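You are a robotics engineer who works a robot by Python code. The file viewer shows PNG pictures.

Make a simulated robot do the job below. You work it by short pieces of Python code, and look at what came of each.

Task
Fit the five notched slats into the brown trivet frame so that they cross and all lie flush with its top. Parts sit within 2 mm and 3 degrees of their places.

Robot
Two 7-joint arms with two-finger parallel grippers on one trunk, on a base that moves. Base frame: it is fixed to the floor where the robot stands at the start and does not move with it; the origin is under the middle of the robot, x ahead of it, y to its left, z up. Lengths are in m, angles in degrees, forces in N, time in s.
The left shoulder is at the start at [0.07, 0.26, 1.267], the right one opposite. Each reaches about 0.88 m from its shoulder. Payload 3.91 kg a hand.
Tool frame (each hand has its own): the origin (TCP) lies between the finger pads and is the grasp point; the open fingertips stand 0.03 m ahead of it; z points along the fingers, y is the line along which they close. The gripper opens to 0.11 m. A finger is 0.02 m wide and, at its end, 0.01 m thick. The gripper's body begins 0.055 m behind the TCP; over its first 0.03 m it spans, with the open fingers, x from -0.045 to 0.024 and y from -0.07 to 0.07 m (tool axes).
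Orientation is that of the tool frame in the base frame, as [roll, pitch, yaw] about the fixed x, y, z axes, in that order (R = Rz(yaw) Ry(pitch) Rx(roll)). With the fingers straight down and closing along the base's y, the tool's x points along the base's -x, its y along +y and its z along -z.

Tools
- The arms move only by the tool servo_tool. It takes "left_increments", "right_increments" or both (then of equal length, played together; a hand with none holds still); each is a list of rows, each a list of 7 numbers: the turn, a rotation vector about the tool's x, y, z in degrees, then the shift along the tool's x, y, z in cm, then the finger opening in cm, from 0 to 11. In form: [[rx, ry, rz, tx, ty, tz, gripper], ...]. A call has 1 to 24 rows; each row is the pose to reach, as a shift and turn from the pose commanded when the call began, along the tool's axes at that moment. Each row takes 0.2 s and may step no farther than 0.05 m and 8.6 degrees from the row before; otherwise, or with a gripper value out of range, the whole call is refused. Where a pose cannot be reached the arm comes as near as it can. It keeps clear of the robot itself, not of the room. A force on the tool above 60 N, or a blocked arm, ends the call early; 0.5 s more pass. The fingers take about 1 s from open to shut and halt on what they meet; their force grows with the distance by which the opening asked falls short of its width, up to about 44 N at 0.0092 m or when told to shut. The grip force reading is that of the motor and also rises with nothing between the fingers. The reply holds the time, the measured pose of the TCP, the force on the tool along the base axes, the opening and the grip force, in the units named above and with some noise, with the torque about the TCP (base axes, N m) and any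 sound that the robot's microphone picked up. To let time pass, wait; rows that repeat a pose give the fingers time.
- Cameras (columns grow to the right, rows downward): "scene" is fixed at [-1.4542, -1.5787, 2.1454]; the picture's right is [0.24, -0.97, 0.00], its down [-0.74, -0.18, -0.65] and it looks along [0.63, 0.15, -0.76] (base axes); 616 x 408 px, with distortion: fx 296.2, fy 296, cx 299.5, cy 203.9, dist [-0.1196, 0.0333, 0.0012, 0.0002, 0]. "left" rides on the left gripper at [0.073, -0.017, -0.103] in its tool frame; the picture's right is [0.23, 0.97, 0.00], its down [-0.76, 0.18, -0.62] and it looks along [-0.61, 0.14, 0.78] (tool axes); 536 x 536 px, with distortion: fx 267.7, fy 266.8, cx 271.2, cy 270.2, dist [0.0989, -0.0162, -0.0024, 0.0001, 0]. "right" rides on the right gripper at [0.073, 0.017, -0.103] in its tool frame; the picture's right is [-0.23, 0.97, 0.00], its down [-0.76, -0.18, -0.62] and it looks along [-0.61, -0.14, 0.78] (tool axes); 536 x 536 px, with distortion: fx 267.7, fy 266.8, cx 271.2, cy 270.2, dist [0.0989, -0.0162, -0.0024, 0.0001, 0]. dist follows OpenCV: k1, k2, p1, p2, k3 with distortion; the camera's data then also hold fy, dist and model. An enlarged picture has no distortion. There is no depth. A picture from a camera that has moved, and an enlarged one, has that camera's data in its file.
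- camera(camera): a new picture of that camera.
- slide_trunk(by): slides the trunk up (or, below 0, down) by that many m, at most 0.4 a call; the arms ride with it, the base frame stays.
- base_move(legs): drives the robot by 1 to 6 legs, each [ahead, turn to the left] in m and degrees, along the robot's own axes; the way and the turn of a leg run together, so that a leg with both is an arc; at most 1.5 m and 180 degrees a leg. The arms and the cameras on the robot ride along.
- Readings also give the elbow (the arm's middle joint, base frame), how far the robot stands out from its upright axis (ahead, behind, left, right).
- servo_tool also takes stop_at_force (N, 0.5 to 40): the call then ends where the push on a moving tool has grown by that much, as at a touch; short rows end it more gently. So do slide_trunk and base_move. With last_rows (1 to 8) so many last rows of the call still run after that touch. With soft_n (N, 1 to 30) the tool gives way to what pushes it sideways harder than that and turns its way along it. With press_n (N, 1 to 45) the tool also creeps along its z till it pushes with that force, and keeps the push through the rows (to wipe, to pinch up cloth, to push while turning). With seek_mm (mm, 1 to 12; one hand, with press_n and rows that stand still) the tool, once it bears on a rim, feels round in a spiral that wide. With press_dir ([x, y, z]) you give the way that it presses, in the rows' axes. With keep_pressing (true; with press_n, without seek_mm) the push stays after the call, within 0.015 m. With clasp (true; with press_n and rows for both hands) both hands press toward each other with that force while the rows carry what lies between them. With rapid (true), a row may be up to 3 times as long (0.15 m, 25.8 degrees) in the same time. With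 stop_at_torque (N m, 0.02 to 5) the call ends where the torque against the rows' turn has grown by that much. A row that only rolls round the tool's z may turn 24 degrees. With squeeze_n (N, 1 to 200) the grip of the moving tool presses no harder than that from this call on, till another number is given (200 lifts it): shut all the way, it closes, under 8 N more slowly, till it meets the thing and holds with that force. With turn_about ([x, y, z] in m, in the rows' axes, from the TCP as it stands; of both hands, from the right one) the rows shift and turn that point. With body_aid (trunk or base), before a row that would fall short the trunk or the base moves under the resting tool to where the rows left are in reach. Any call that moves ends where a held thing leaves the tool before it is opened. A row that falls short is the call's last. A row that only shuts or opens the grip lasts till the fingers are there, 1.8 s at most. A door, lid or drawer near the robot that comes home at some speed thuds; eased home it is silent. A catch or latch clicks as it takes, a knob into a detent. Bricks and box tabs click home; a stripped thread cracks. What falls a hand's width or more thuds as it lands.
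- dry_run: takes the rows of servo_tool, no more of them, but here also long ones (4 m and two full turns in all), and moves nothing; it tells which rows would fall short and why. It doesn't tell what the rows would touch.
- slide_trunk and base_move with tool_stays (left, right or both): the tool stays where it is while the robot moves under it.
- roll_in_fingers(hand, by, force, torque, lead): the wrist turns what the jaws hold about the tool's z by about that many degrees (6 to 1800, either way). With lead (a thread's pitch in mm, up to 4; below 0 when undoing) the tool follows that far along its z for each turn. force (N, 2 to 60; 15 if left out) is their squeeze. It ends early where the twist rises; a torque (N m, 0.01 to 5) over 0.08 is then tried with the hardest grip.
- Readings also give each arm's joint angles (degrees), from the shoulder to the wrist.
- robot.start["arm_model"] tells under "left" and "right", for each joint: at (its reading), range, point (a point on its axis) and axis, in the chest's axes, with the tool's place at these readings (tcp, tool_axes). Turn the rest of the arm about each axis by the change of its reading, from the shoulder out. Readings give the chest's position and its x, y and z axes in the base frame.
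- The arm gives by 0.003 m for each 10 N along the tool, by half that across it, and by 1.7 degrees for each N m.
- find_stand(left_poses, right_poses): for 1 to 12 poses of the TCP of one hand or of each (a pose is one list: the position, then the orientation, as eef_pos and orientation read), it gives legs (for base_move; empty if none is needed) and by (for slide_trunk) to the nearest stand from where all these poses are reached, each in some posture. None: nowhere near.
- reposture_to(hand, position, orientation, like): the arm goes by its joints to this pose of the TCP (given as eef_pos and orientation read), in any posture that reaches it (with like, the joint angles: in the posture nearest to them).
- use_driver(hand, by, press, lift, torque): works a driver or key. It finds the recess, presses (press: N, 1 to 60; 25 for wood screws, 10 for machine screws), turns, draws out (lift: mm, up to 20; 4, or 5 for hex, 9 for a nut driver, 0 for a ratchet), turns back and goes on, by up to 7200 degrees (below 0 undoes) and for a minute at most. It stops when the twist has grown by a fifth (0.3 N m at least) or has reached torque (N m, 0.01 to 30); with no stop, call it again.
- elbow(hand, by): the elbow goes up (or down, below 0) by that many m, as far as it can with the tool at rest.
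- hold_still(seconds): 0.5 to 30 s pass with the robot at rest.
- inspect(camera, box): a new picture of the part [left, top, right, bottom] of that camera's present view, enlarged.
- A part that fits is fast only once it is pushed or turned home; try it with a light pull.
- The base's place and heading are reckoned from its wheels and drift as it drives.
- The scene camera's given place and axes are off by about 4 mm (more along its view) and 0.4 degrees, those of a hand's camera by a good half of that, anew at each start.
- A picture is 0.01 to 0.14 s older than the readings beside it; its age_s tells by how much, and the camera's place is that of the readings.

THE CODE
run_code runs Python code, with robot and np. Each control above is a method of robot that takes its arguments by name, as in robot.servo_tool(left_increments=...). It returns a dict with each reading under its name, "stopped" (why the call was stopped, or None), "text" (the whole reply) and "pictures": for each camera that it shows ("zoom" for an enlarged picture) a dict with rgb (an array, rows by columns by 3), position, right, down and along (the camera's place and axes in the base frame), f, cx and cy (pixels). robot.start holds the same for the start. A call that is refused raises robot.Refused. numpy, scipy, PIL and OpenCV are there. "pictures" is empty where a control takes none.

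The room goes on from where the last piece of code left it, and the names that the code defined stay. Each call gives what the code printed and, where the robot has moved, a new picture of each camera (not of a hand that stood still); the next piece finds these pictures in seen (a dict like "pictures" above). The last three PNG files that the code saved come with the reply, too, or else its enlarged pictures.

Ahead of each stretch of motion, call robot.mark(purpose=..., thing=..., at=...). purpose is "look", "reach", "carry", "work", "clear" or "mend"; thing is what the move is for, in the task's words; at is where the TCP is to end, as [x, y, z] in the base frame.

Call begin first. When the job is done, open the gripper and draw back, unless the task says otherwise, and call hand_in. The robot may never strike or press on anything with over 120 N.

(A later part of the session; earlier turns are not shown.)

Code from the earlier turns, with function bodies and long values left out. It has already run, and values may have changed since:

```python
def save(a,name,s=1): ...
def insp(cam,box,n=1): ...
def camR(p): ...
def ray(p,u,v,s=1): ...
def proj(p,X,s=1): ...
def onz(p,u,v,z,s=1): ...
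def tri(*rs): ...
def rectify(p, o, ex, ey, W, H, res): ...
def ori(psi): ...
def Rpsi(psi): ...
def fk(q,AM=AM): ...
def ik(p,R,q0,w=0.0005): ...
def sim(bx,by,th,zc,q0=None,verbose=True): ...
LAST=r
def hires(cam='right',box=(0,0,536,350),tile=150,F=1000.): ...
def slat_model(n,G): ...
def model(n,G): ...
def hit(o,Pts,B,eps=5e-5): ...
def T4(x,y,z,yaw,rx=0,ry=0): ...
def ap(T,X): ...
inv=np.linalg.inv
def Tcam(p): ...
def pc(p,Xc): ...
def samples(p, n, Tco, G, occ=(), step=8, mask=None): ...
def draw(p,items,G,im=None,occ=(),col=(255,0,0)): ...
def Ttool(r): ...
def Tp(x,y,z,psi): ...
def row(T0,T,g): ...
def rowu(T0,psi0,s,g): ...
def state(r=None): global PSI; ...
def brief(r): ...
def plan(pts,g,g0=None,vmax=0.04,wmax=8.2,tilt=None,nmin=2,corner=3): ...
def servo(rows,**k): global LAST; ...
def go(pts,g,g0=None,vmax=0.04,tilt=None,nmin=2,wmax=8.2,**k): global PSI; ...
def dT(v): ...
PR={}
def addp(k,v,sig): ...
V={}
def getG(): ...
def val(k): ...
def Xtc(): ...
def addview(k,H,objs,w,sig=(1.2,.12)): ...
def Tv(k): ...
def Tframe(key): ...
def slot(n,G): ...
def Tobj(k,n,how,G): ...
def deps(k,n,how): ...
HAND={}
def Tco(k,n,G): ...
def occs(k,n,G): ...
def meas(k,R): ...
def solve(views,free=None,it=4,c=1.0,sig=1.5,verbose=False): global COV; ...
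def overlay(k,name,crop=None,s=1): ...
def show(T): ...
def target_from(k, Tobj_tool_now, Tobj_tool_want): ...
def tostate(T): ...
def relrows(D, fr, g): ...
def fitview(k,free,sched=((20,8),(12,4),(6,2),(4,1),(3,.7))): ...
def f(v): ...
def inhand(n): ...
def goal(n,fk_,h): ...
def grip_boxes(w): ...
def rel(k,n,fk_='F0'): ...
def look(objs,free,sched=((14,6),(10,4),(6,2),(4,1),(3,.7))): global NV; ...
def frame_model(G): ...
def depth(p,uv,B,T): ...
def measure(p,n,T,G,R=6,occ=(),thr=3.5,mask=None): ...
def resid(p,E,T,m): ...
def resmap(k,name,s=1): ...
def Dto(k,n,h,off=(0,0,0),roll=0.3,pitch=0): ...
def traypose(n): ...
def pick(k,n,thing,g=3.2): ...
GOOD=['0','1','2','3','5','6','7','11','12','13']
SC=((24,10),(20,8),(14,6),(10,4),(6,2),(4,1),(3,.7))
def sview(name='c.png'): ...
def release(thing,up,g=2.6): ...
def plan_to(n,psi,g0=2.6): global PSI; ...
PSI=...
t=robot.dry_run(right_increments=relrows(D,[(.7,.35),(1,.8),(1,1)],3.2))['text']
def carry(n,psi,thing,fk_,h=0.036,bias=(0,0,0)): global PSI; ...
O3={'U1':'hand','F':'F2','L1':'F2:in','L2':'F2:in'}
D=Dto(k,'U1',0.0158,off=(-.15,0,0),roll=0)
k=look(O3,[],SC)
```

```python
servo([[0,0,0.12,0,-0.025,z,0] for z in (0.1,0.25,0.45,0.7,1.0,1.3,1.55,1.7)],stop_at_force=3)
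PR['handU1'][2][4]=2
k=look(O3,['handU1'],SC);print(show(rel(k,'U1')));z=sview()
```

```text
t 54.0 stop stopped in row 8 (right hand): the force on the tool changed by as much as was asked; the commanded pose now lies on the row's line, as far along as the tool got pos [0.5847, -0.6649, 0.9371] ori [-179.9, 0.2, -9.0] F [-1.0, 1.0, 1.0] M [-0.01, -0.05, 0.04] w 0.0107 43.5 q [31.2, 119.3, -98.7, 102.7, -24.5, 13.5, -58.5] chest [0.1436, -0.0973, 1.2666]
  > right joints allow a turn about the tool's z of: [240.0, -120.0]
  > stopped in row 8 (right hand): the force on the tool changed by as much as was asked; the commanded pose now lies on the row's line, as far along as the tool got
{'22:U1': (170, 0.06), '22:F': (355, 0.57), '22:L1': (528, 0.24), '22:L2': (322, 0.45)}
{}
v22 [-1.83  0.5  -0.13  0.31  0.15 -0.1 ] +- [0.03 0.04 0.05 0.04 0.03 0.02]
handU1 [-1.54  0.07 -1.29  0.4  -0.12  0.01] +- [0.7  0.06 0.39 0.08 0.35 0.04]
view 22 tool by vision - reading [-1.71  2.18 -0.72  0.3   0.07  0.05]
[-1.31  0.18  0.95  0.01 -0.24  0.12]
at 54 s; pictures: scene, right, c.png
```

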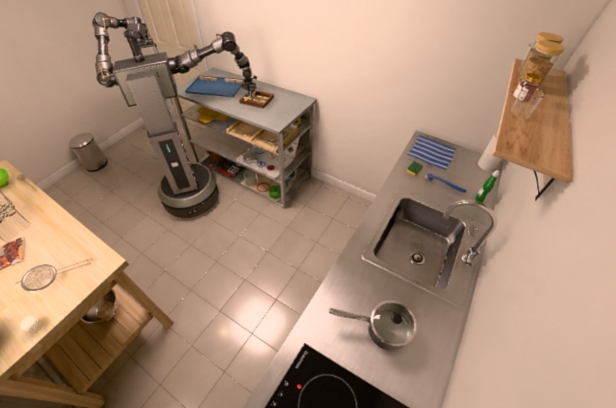

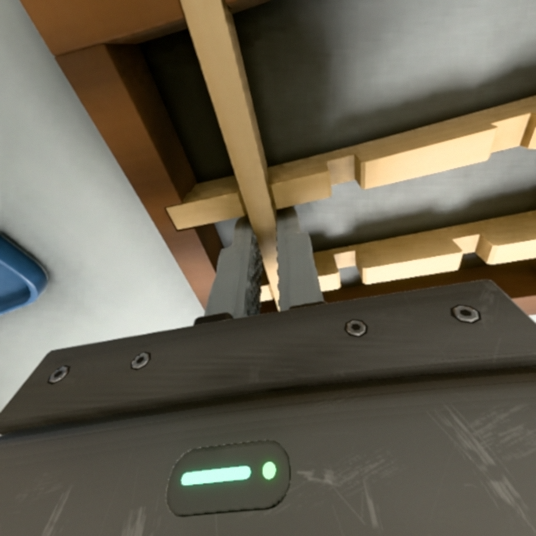

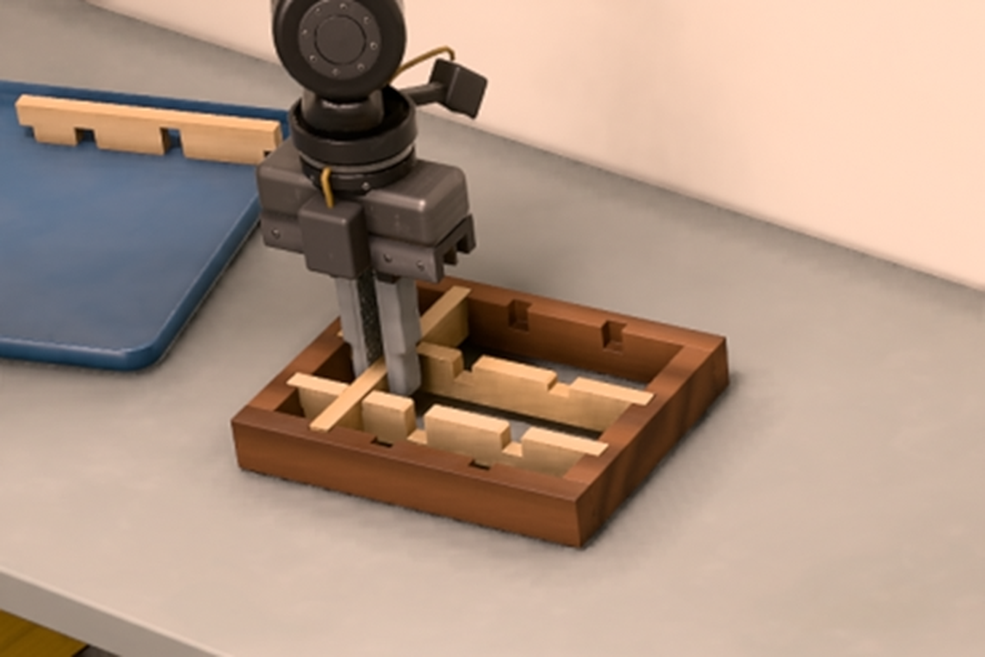

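```python
def seat(thing,d=0.35):
    robot.mark(purpose='work',thing=thing,at=list(state()[:3]-[0,0,0.001]))
    servo([[0,0,0,0,0,d/2,0],[0,0,0,0,0,d,0]])
seat('first short slat')
k=look(O3,['handU1'],SC);e=show(rel(k,'U1'));print(e)
assert e[2]<0.7
release('first short slat',0.3,g=2.4)
rows,ps,st,t=plan_to('U2',271,2.4)
if t.startswith('every'):
    T0=Ttool(LAST);t=robot.dry_run(right_increments=rows+[row(T0,Tp(*st),3.2)])['text'];print(t)
if t.startswith('every'):
    robot.mark(purpose='reach',thing='second short slat',at=list(st[:3]));servo(rows);PSI=ps
    k=look({'U2':'tray'},[],SC);overlay(k,'a.png',s=.6)
    print(show(Xtc()@Tco(k,'U2',getG())@inv(HAND['handU2'])))
z=sview()
```

```text
t 54.6 stop None pos [0.585, -0.6647, 0.9374] ori [-180.0, -0.3, -9.2] F [-0.8, -1.8, 6.3] M [-0.01, -0.3, -0.04] w 0.0107 44.0 q [31.5, 119.3, -99.0, 102.9, -24.1, 12.9, -58.3] chest [0.1421, -0.0974, 1.2684]
  > right joints allow a turn about the tool's z of: [240.0, -120.0]
{'23:U1': (176, 0.05), '23:F': (338, 0.56), '23:L1': (512, 0.24), '23:L2': (320, 0.49)}
{}
v23 [-1.84 -0.19 -0.3   0.25  0.18 -0.  ] +- [0.03 0.04 0.05 0.04 0.04 0.02]
handU1 [-0.67  0.07 -1.36  0.4  -0.12  0.01] +- [0.19 0.06 0.39 0.08 0.35 0.04]
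view 23 tool by vision - reading [-2.23  2.11  0.36  0.22  0.01 -0.06]
[-0.28 -0.09  0.14  0.18  0.19  0.02]
t 55.5 stop None pos [0.5843, -0.6639, 0.936] ori [-179.8, 0.4, -9.1] F [0.4, 0.7, -1.2] M [-0.02, -0.01, 0.03] w 0.0237 0.0 q [31.3, 119.3, -98.8, 102.9, -24.3, 13.4, -58.2] chest [0.1434, -0.0975, 1.2682]
  > right joints allow a turn about the tool's z of: [240.0, -120.0]
15 every row is in reach
every row is in reach
t 59.6 stop None pos [0.8336, -0.1611, 0.9781] ori [-179.9, -0.2, -88.8] F [-0.5, -0.1, -0.3] M [-0.04, 0.0, 0.0] w 0.0308 0.1 q [-64.3, 139.5, 32.8, 91.7, -49.9, 18.1, 79.8] chest [0.1432, -0.0979, 1.2686]
  > right joints allow a turn about the tool's z of: [90.0, -250.0]
{'24:U2': (362, 0.07)}
{}
v24 [ 0.49  1.93  0.62  0.07 -0.01 -0.01] +- [0.14 0.11 0.2  0.08 0.11 0.02]
view 24 tool by vision - reading [ 2.35  1.45 -0.02  0.11 -0.06  0.07]
[-4.93 -0.75 46.53 -0.21 -0.14 -0.19]
at 60 s; pictures: scene, right, a.png, c.png
```

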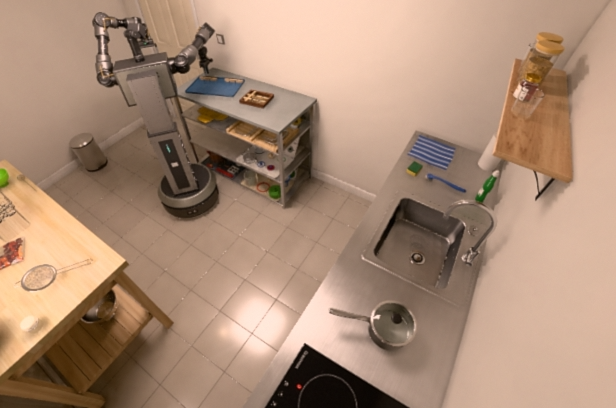

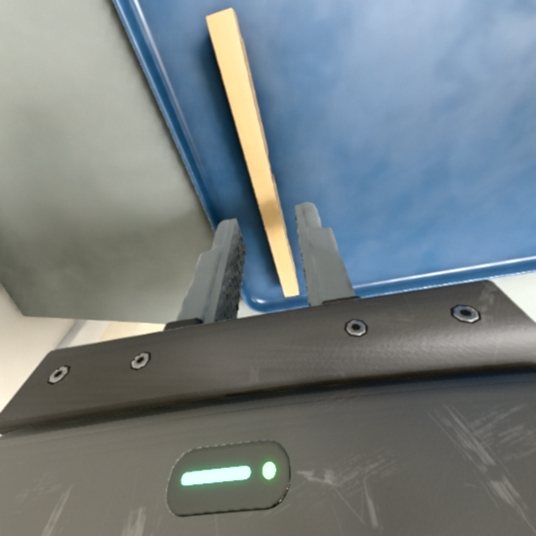

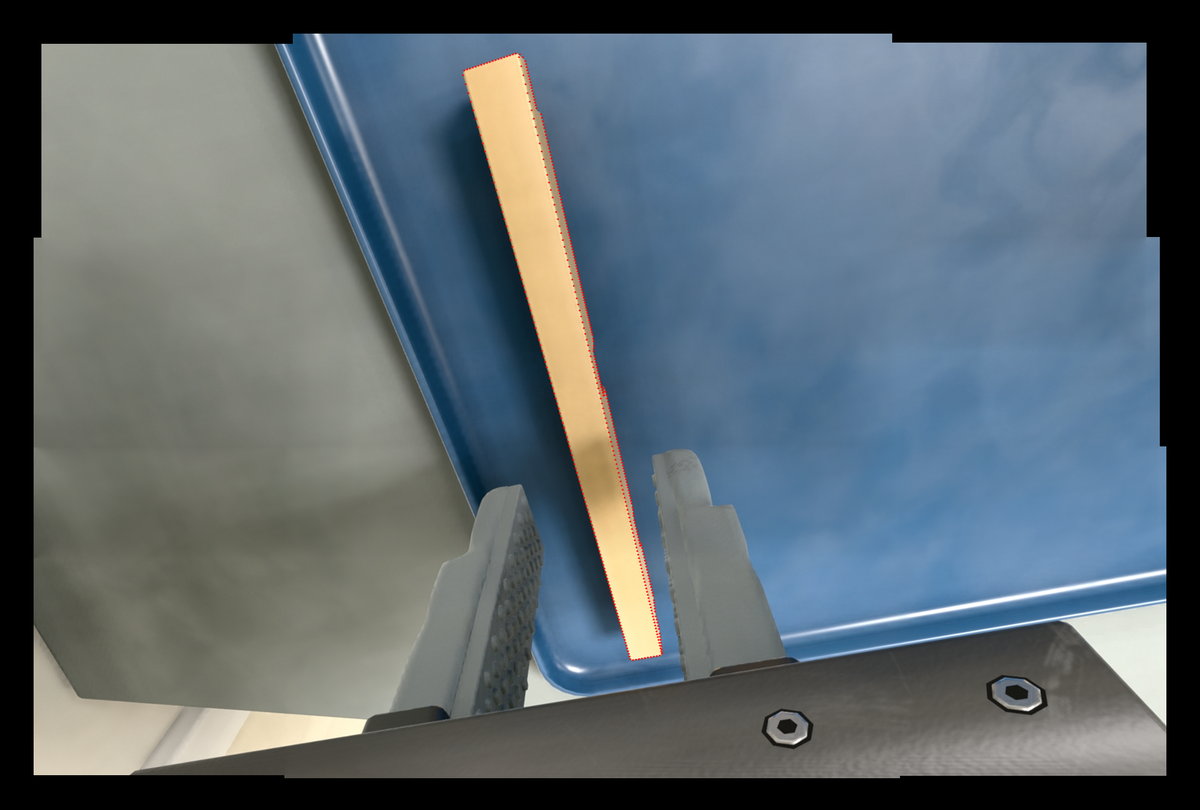

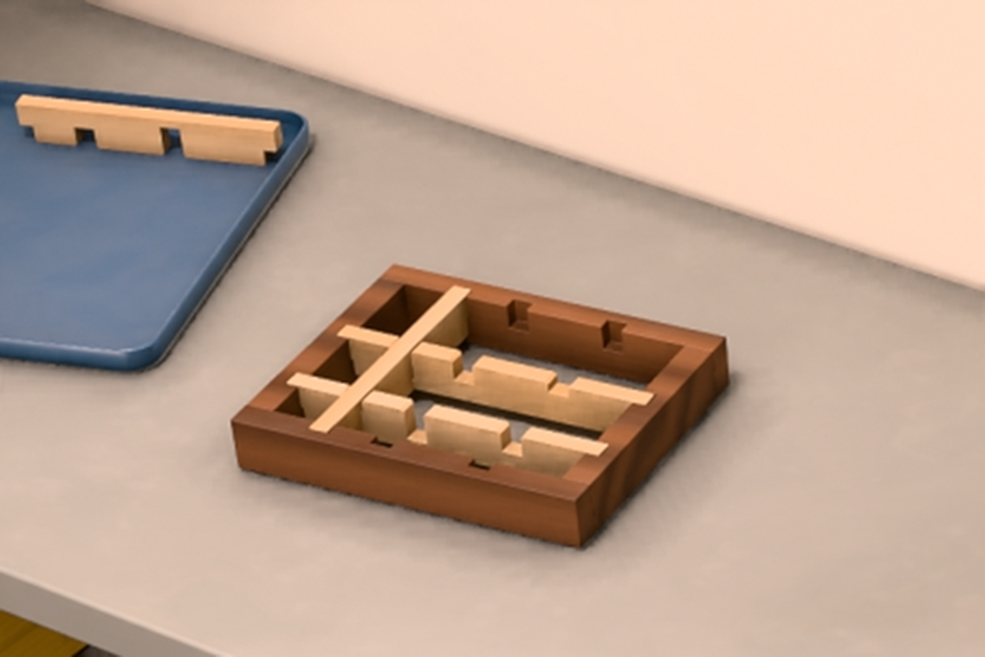

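```python
def fetch(k,n,thing,fprev,fnew,placed):
    D=Xtc()@Tco(k,n,getG())@inv(HAND['hand'+n])
    t=robot.dry_run(right_increments=relrows(D,[(.7,.35),(1,.8),(1,1)],3.2))['text'];print(t);assert t.startswith('every')
    pick(k,n,thing)
    HAND['handa'+n]=HAND['hand'+n];addp('handa'+n,np.zeros(6),np.array([3,.5,3,.5,.3,.2]))
    k=look({n:'handa'},['handa'+n],SC);print(show(Tv(k)@HAND['hand'+n]@dT(val('handa'+n))),val('tray'+n))
    overlay(k,'b.png',(600,40,1250,1050))
    carry(n,351,thing,fprev,h=0.038,bias=(0.0003,0.0012,0))
    addp(fnew,val(fprev),np.array([2,2,.4]))
    O={n:'hand','F':fnew};O.update({p:fnew+':in' for p in placed})
    k=look(O,[],SC)
    fitview(k,['v'+k,'hand'+n]+['in'+p for p in placed],((6,2),(4,1),(3,.7)))
    print(show(rel(k,n)));overlay(k,'a.png',s=.8);return k,O
addp('inU1',np.zeros(6),np.array([.4,.4,.4,1,.15,.2]))
k,O4=fetch(k,'U2','second short slat','F2','F3',['L1','L2','U1'])
```

```text
every row is in reach
t 61.5 stop None pos [0.8345, -0.1558, 0.9314] ori [-179.9, 0.4, -88.8] F [0.4, 0.5, -0.1] M [0.01, 0.0, 0.02] w 0.011 44.2 q [-66.6, 146.3, 19.7, 90.2, -32.8, 19.2, 86.1] chest [0.1433, -0.0975, 1.268]
  > right joints allow a turn about the tool's z of: [80.0, -250.0]
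{'25:U2': (182, 0.06)}
{}
v25 [ 0. -0. -0.  0. -0.  0.] +- [1.2  1.2  1.2  0.12 0.12 0.12]
handaU2 [ 0.86  0.16 -0.23  0.14  0.06  0.14] +- [0.34 0.11 0.52 0.16 0.27 0.06]
view 25 tool by vision - reading [ 2.81  0.27 -0.66 -0.1  -0.02  0.03]
[ 834.25 -164.67  919.26    0.15   -0.36   91.31] [ 833.186  -165.6439   91.328 ]
17 every row is in reach [  0.5778  -0.7047   0.9738 350.7084]
t 65.3 stop None pos [0.5789, -0.703, 0.9782] ori [179.5, 0.1, -9.1] F [-0.3, 0.3, -0.5] M [-0.04, 0.0, 0.0] w 0.011 44.3 q [19.9, 123.1, -97.9, 98.9, -14.6, 21.9, -57.9] chest [0.1435, -0.0975, 1.2684]
  > right joints allow a turn about the tool's z of: [250.0, -130.0]
{'26:U2': (176, 0.47), '26:F': (722, 0.46), '26:L1': (507, 0.18), '26:L2': (267, 0.47), '26:U1': (218, 0.62)}
{}
v26 [-1.67  0.9  -1.24  0.24  0.01 -0.08] +- [0.03 0.05 0.03 0.03 0.03 0.01]
view 26 tool by vision - reading [-0.4   2.52 -0.44  0.29 -0.   -0.05]
{'26:U2': (184, 0.13), '26:F': (852, 0.42), '26:L1': (499, 0.12), '26:L2': (270, 0.11), '26:U1': (217, 0.12)}
{}
v26 [-1.28  0.23 -1.23 -0.03 -0.01 -0.05] +- [0.06 0.08 0.03 0.04 0.03 0.02]
handU2 [-0.08  0.04 -0.83  0.34  0.22  0.05] +- [0.16 0.06 0.34 0.08 0.21 0.04]
inL1 [ 0.26 -0.57  0.1   0.01  0.04 -0.08] +- [0.06 0.05 0.08 0.1  0.06 0.03]
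inL2 [ 0.06 -0.24  0.15 -0.32  0.01 -0.13] +- [0.09 0.1  0.12 0.21 0.08 0.06]
inU1 [-0.5  -0.39  0.03 -0.05 -0.01 -0.02] +- [0.07 0.14 0.34 0.16 0.14 0.06]
[-1.87 -1.28 42.24  0.83  0.09  0.13]
at 65 s; pictures: scene, right, b.png, a.png
```

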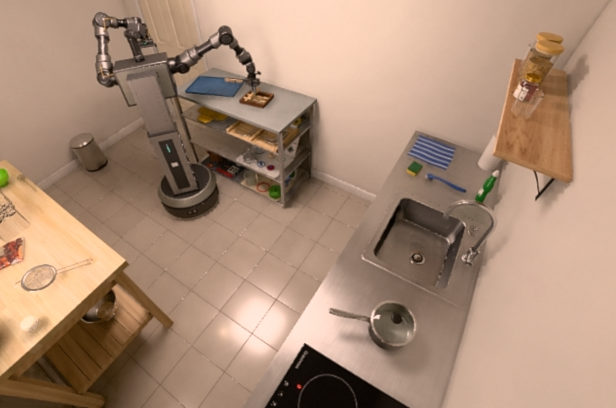

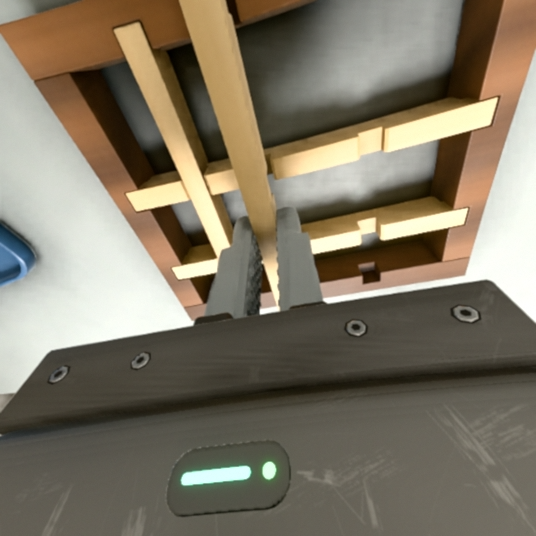

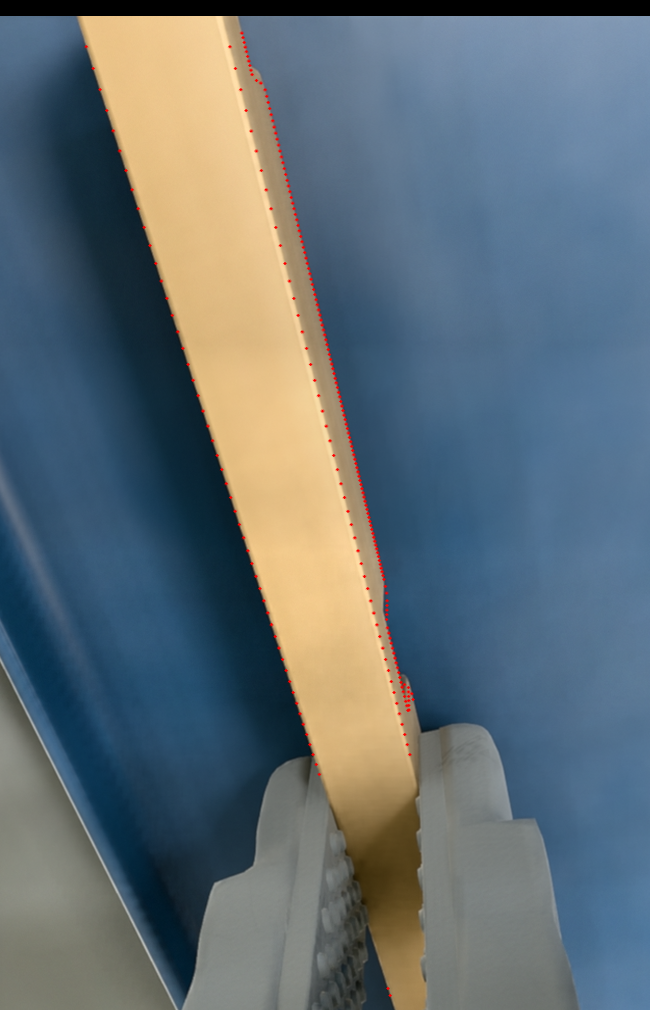

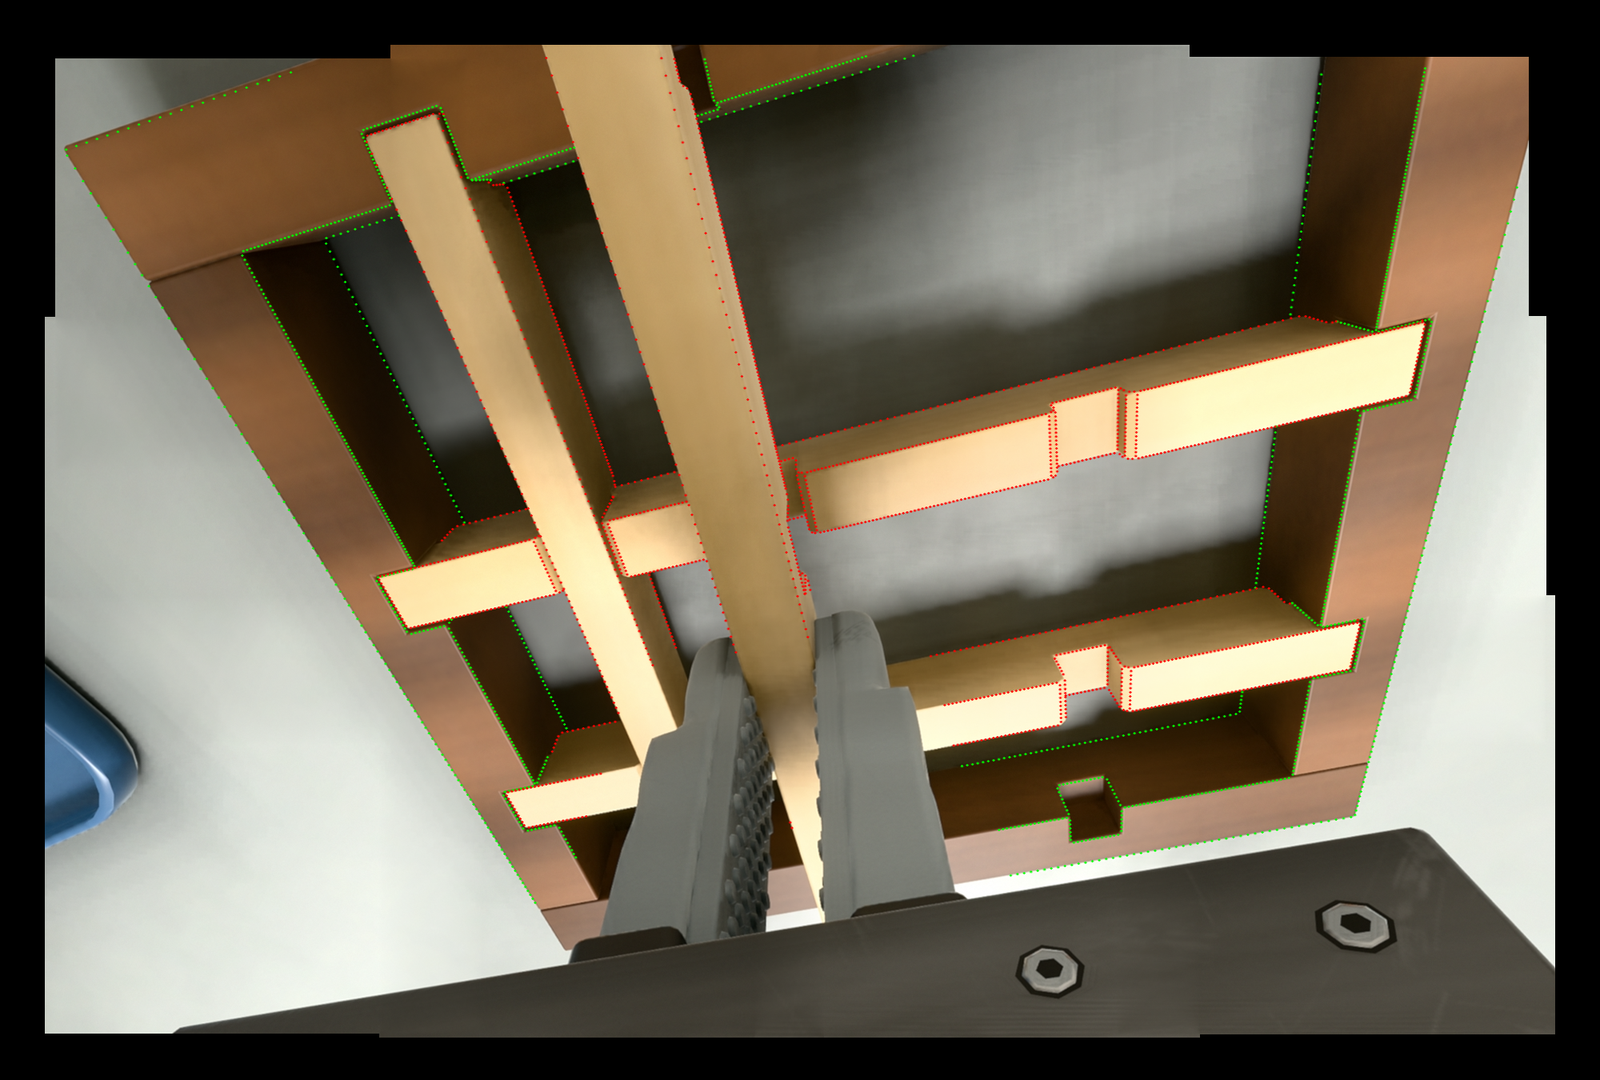

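```python
for vk,tag in (('13','inA'),('20','inB')):
    for n in ('L1','L2'):
        if ':' in V[vk]['objs'].get(n,''):
            addp(tag+n,np.zeros(6),PR['inL1'][2]);V[vk]['objs'][n]=V[vk]['objs'][n].split(':')[0]+':'+tag
PR['handL2'][2][4]=.25;PR['handU1'][2][4]=.25
GOOD+=['20','24','26']
solve(GOOD,c=.7)
for _ in range(2):
    for kk in GOOD: meas(kk,4)
    solve(GOOD,c=.5)
print({a:round(b*1e3,2) for a,b in getG().items()});print([val('in'+n).round(2) for n in ('L1','L2','U1')],val('handU2'),show(rel(k,'U2')))
overlay(k,'b.png',(780,50,930,170),5)
D=Dto(k,'U2',0.016,off=(-.3,-.15,0),roll=0.2);print(show(D))
servo(relrows(D,[(.6,.25),(1,.5),(1,.75),(1,.92),(1,1)],0),stop_at_force=4)
k=look(O4,[],SC);print(show(rel(k,'U2')));z=sview()
```

```text
{'LL': np.float64(199.65), 'LU': np.float64(169.63), 'T': np.float64(11.88), 'H': np.float64(23.31), 'TH': np.float64(13.4), 'TL': np.float64(9.03), 'NW': np.float64(12.66), 'CH': np.float64(1.51), 'p1': np.float64(57.72), 'p2': np.float64(17.83), 'p3': np.float64(-43.83), 'q1': np.float64(41.57), 'q2': np.float64(-15.69), 'FX': np.float64(218.59), 'FY': np.float64(188.39), 'IX': np.float64(183.25), 'IY': np.float64(153.76), 'FH': np.float64(29.63), 'PW': np.float64(13.09), 'PD': np.float64(9.11), 'PH': np.float64(13.34)}
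[array([ 0.26, -0.53,  0.11, -0.02,  0.04, -0.07]), array([ 0.06, -0.1 ,  0.17, -0.28,  0.01, -0.1 ]), array([-0.51, -0.37,  0.07, -0.07, -0.01, -0.01])] [-0.1219  0.0176 -0.7182  0.3333  0.1672  0.0442] [-2.06 -1.2  42.51  0.79  0.06  0.15]
[-1.69  0.95 26.52  0.59 -0.06  0.15]
t 66.9 stop None pos [0.5787, -0.7064, 0.9509] ori [-179.8, -0.1, -9.1] F [0.2, -0.2, 0.1] M [-0.01, -0.01, 0.02] w 0.011 44.1 q [21.7, 119.6, -101.4, 96.9, -12.4, 20.7, -57.9] chest [0.1435, -0.0978, 1.2684]
  > right joints allow a turn about the tool's z of: [250.0, -130.0]
{'27:U2': (187, 0.07), '27:F': (659, 0.49), '27:L1': (566, 0.22), '27:L2': (305, 0.24), '27:U1': (229, 0.39)}
{}
v27 [-0.94 -2.21  1.09 -0.03  0.01  0.05] +- [0.02 0.03 0.02 0.02 0.03 0.01]
view 27 tool by vision - reading [-0.97  0.14  0.02  0.01 -0.08  0.07]
[-0.49  0.47 14.87  0.12  0.19  0.1 ]
at 67 s; pictures: scene, right, b.png, c.png
```

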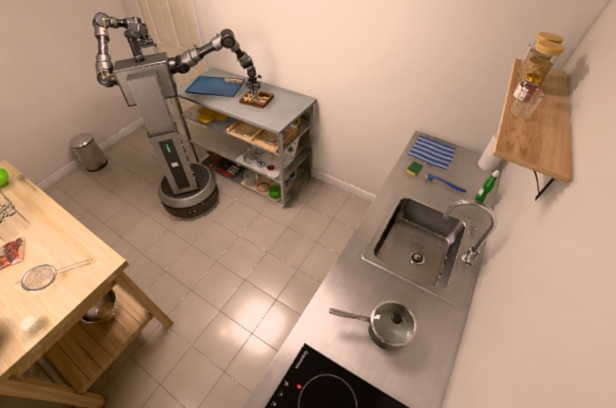

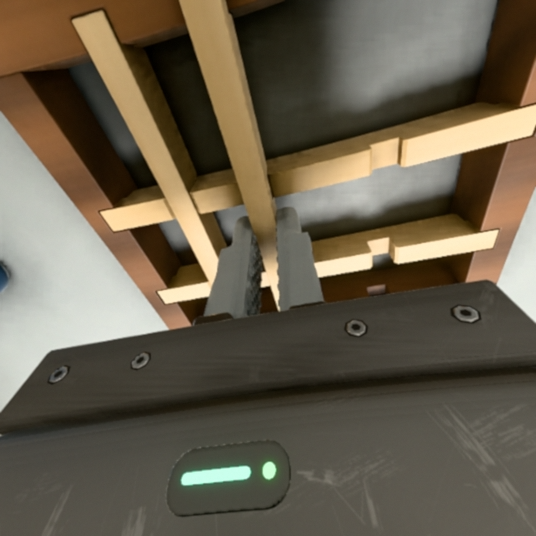

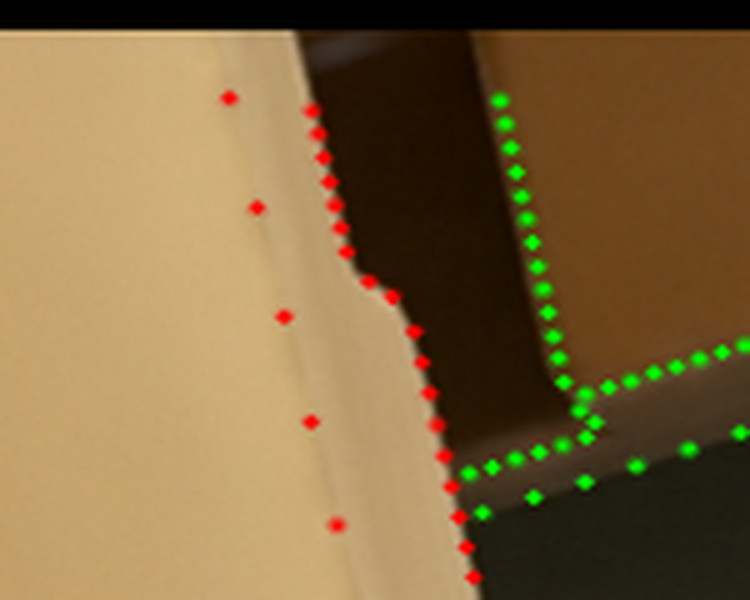

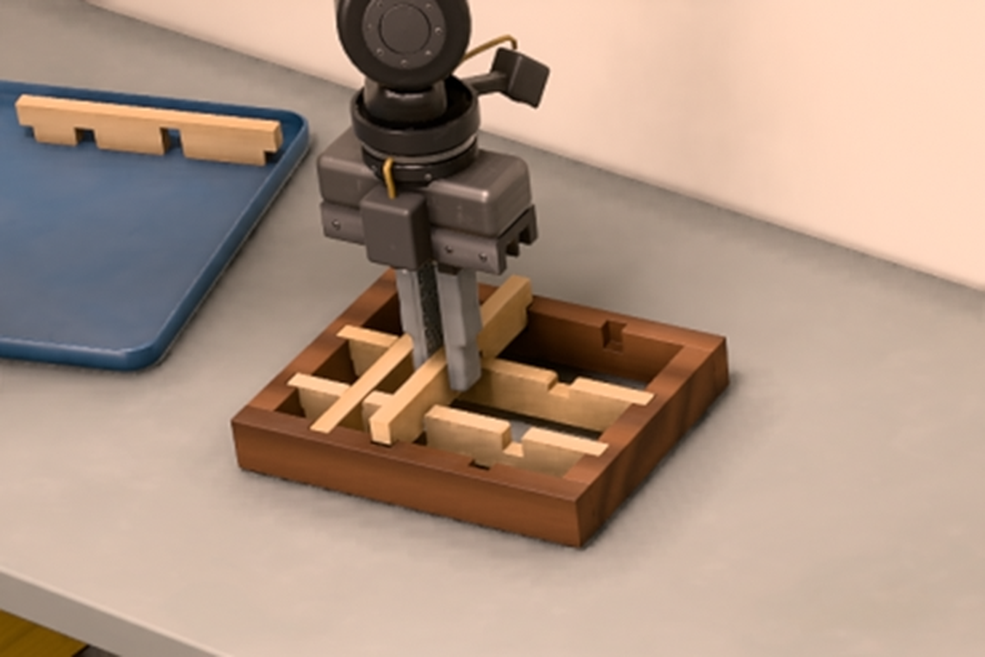

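```python
servo([[0,0,0.08,-0.015,-0.05,z,0] for z in (0.03,0.13,0.35,0.65,0.95,1.25,1.5,1.65)],stop_at_force=3.5)
PR['handU2'][2][4]=2;PR['handU2'][1][0]=val('handU2')[0];PR['handU2'][2][0]=.2
k=look(O4,['handU2'],SC);print(show(rel(k,'U2')));z=sview()
```

```text
t 69.0 stop None pos [0.579, -0.7054, 0.9356] ori [-179.8, 0.0, -9.2] F [-0.2, 0.7, 0.0] M [0.04, 0.09, -0.02] w 0.011 44.4 q [22.2, 117.6, -102.5, 95.9, -11.7, 19.7, -57.6] chest [0.1432, -0.0974, 1.2684]
  > right joints allow a turn about the tool's z of: [250.0, -130.0]
{'28:U2': (178, 0.07), '28:F': (574, 0.42), '28:L1': (620, 0.25), '28:L2': (316, 0.24), '28:U1': (227, 0.41)}
{}
v28 [-0.08 -0.29 -1.24 -0.07  0.02  0.06] +- [0.02 0.02 0.02 0.02 0.02 0.01]
handU2 [-0.05  0.02 -0.77  0.34  0.14  0.03] +- [0.14 0.06 0.38 0.08 0.31 0.04]
view 28 tool by vision - reading [-0.86  0.75 -0.73 -0.01 -0.07  0.03]
[-0.64  0.05  0.26  0.14  0.06  0.03]
at 69 s; pictures: scene, right, c.png
```

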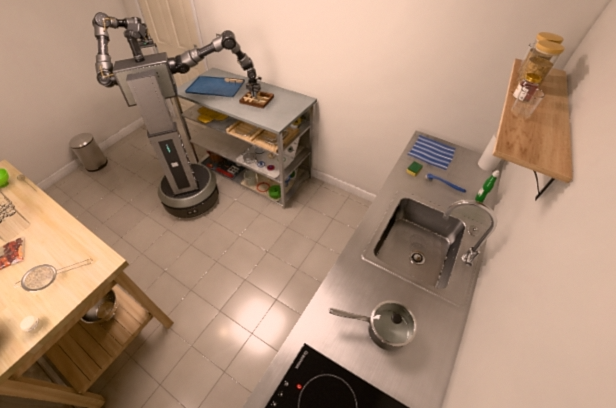

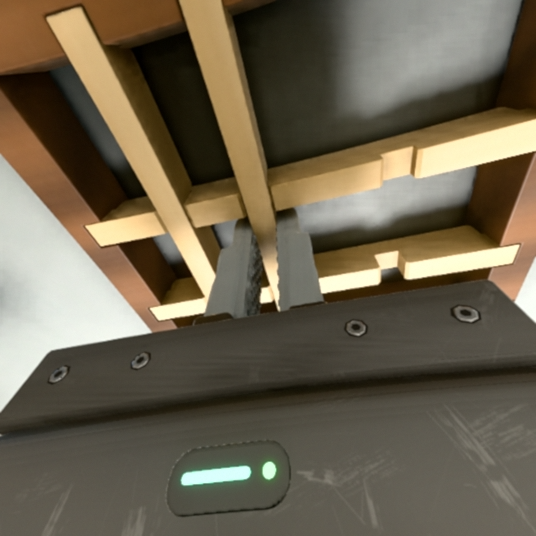

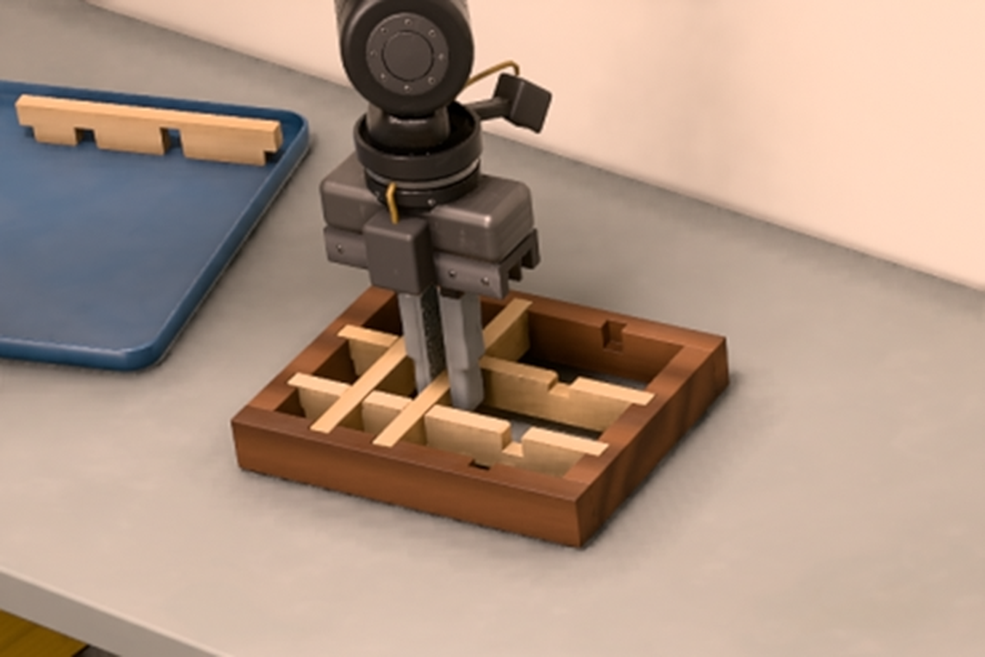

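```python
seat('second short slat',0.3)
release('second short slat',0.3,g=2.4)
rows,ps,st,t=plan_to('U3',271,2.4)
assert t.startswith('every')
robot.mark(purpose='reach',thing='last short slat',at=list(st[:3]));servo(rows);PSI=ps
k=look({'U3':'tray'},[],SC);overlay(k,'a.png',s=.6)
print(show(Xtc()@Tco(k,'U3',getG())@inv(HAND['handU3'])))
z=sview()
```

```text
t 69.7 stop None pos [0.5791, -0.7055, 0.9352] ori [-179.9, 0.2, -9.2] F [1.3, 1.4, 7.4] M [0.02, 0.12, -0.01] w 0.011 43.9 q [22.1, 117.3, -102.4, 95.6, -11.8, 20.0, -57.5] chest [0.1441, -0.0973, 1.2681]
  > right joints allow a turn about the tool's z of: [250.0, -130.0]
t 70.6 stop None pos [0.5784, -0.7047, 0.9343] ori [-179.9, 0.2, -9.2] F [-0.4, -0.1, 0.7] M [0.0, 0.02, -0.01] w 0.0237 0.1 q [22.1, 117.5, -102.4, 96.0, -11.8, 19.6, -57.5] chest [0.1441, -0.0975, 1.2677]
  > right joints allow a turn about the tool's z of: [250.0, -130.0]
13 every row is in reach
t 73.6 stop None pos [0.8394, -0.4084, 0.9798] ori [-179.9, 0.1, -89.0] F [0.2, 0.0, 0.7] M [-0.01, -0.01, 0.0] w 0.0329 0.1 q [-44.7, 114.1, 12.0, 88.4, -55.1, 17.9, 48.1] chest [0.1425, -0.099, 1.2683]
  > right joints allow a turn about the tool's z of: [130.0, -250.0]
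{'29:U3': (339, 0.08)}
{}
v29 [-0.79 -0.18  1.35  0.13 -0.03 -0.06] +- [0.16 0.11 0.2  0.08 0.11 0.02]
view 29 tool by vision - reading [ 1.61  1.   -0.11 -0.04 -0.15 -0.07]
[-1.87 -1.36 48.38 -0.06  0.25 -0.27]
at 74 s; pictures: scene, right, a.png, c.png
```

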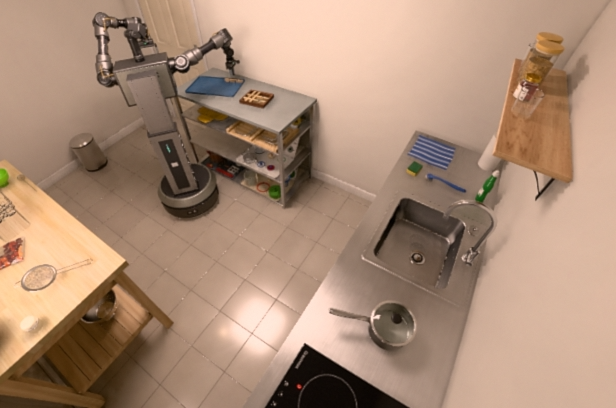

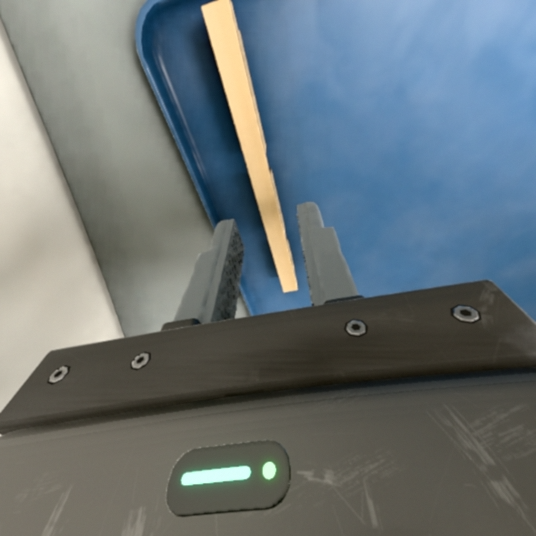

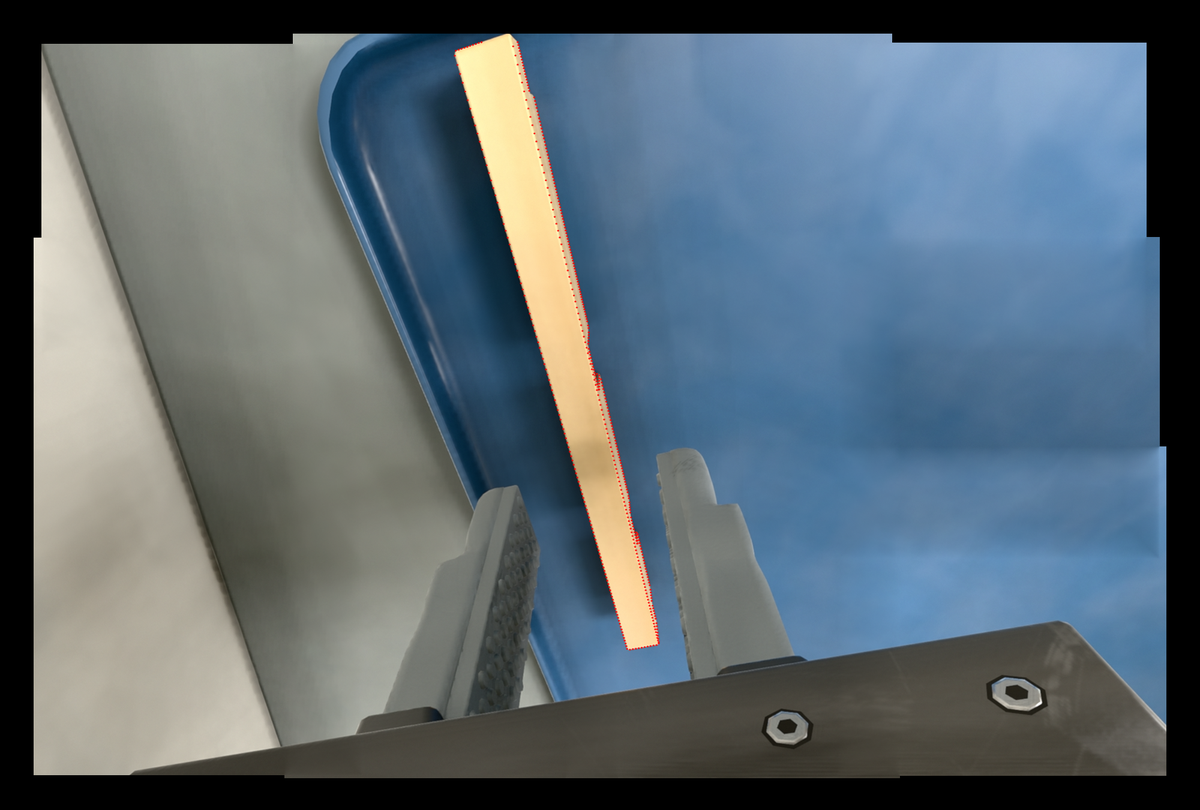

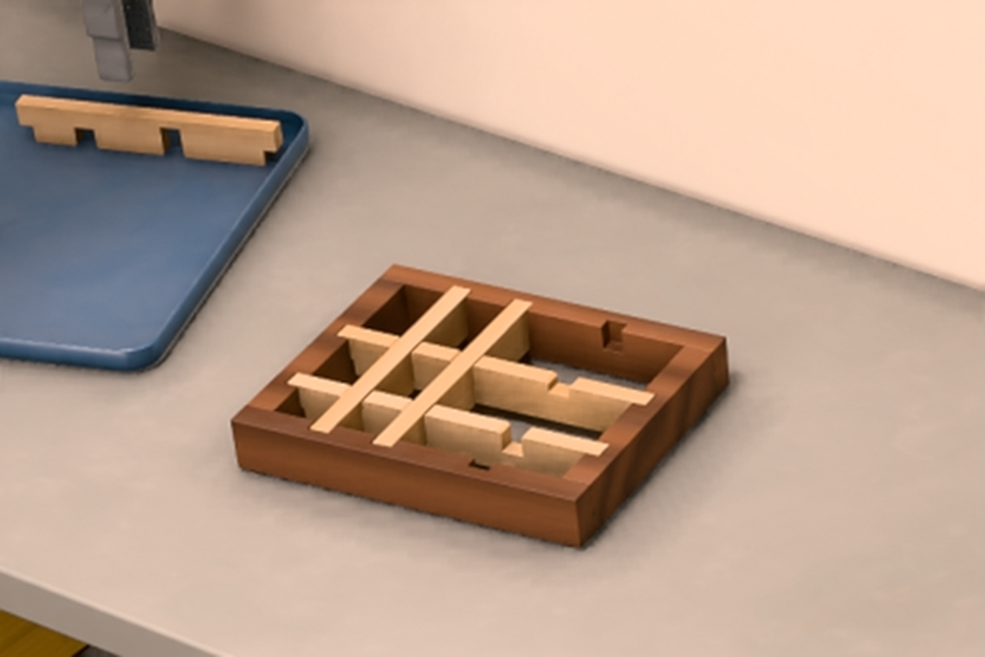

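```python
addp('inU2',np.zeros(6),np.array([.4,.4,.4,1,.15,.2]));PR['inU2'][0][0]=-.5
k,O5=fetch(k,'U3','last short slat','F3','F4',['L1','L2','U1','U2'])
overlay(k,'b.png',(780,50,930,170),5)
```

```text
every row is in reach
t 75.3 stop None pos [0.8411, -0.4075, 0.9317] ori [180.0, 0.0, -88.3] F [-0.4, 0.4, 0.5] M [-0.01, 0.02, -0.01] w 0.011 43.9 q [-55.0, 114.7, 14.4, 86.2, -47.6, 16.5, 49.3] chest [0.1443, -0.0982, 1.2676]
  > right joints allow a turn about the tool's z of: [130.0, -250.0]
{'30:U3': (191, 0.04)}
{}
v30 [-0. -0.  0.  0. -0.  0.] +- [1.2  1.2  1.2  0.12 0.12 0.12]
handaU3 [-0.37  0.1  -1.1   0.2  -0.05 -0.16] +- [0.17 0.09 0.48 0.15 0.27 0.06]
view 30 tool by vision - reading [ 2.13 -0.88 -0.65 -0.   -0.2   0.1 ]
[ 842.14 -416.93  918.73    0.2    -0.24   91.44] [ 839.9569 -414.9266   91.3365]
14 every row is in reach [  0.5675  -0.7654   0.9744 350.935 ]
t 78.6 stop None pos [0.5674, -0.7643, 0.9752] ori [179.8, -0.2, -9.4] F [-0.4, 0.1, 0.1] M [-0.01, 0.0, 0.0] w 0.011 44.0 q [24.6, 120.2, -107.4, 86.6, -10.7, 30.2, -61.8] chest [0.1443, -0.0981, 1.2673]
  > right joints allow a turn about the tool's z of: [270.0, -140.0]
{'31:U3': (192, 0.37), '31:F': (780, 0.38), '31:L1': (386, 0.18), '31:L2': (177, 0.23), '31:U1': (321, 0.48), '31:U2': (270, 0.09)}
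{}
v31 [-0.95 -1.32  0.21 -0.1   0.01 -0.04] +- [0.04 0.04 0.04 0.02 0.03 0.01]
view 31 tool by vision - reading [ 0.23  1.08 -0.97 -0.04 -0.05 -0.02]
{'31:U3': (192, 0.21), '31:F': (781, 0.29), '31:L1': (398, 0.11), '31:L2': (174, 0.11), '31:U1': (321, 0.09), '31:U2': (275, 0.08)}
{}
v31 [-1.03 -1.03  0.44  0.01  0.01  0.01] +- [0.06 0.06 0.06 0.03 0.03 0.02]
handU3 [-0.62  0.07 -1.43  0.35 -0.16 -0.03] +- [0.14 0.05 0.32 0.08 0.21 0.04]
inL1 [ 0.05 -0.57  0.13  0.02  0.05 -0.11] +- [0.06 0.05 0.11 0.11 0.07 0.03]
inL2 [-0.26 -0.1   0.19 -0.18  0.01 -0.09] +- [0.1  0.12 0.15 0.28 0.09 0.07]
inU1 [-0.49  0.19  0.35 -0.03  0.01  0.15] +- [0.11 0.15 0.18 0.19 0.11 0.09]
inU2 [-0.74  0.21 -0.13 -0.09 -0.03 -0.03] +- [0.07 0.16 0.28 0.17 0.13 0.07]
[-0.26 -0.83 39.23  0.47 -0.02 -0.24]
at 79 s; pictures: scene, right, a.png, b.png
```

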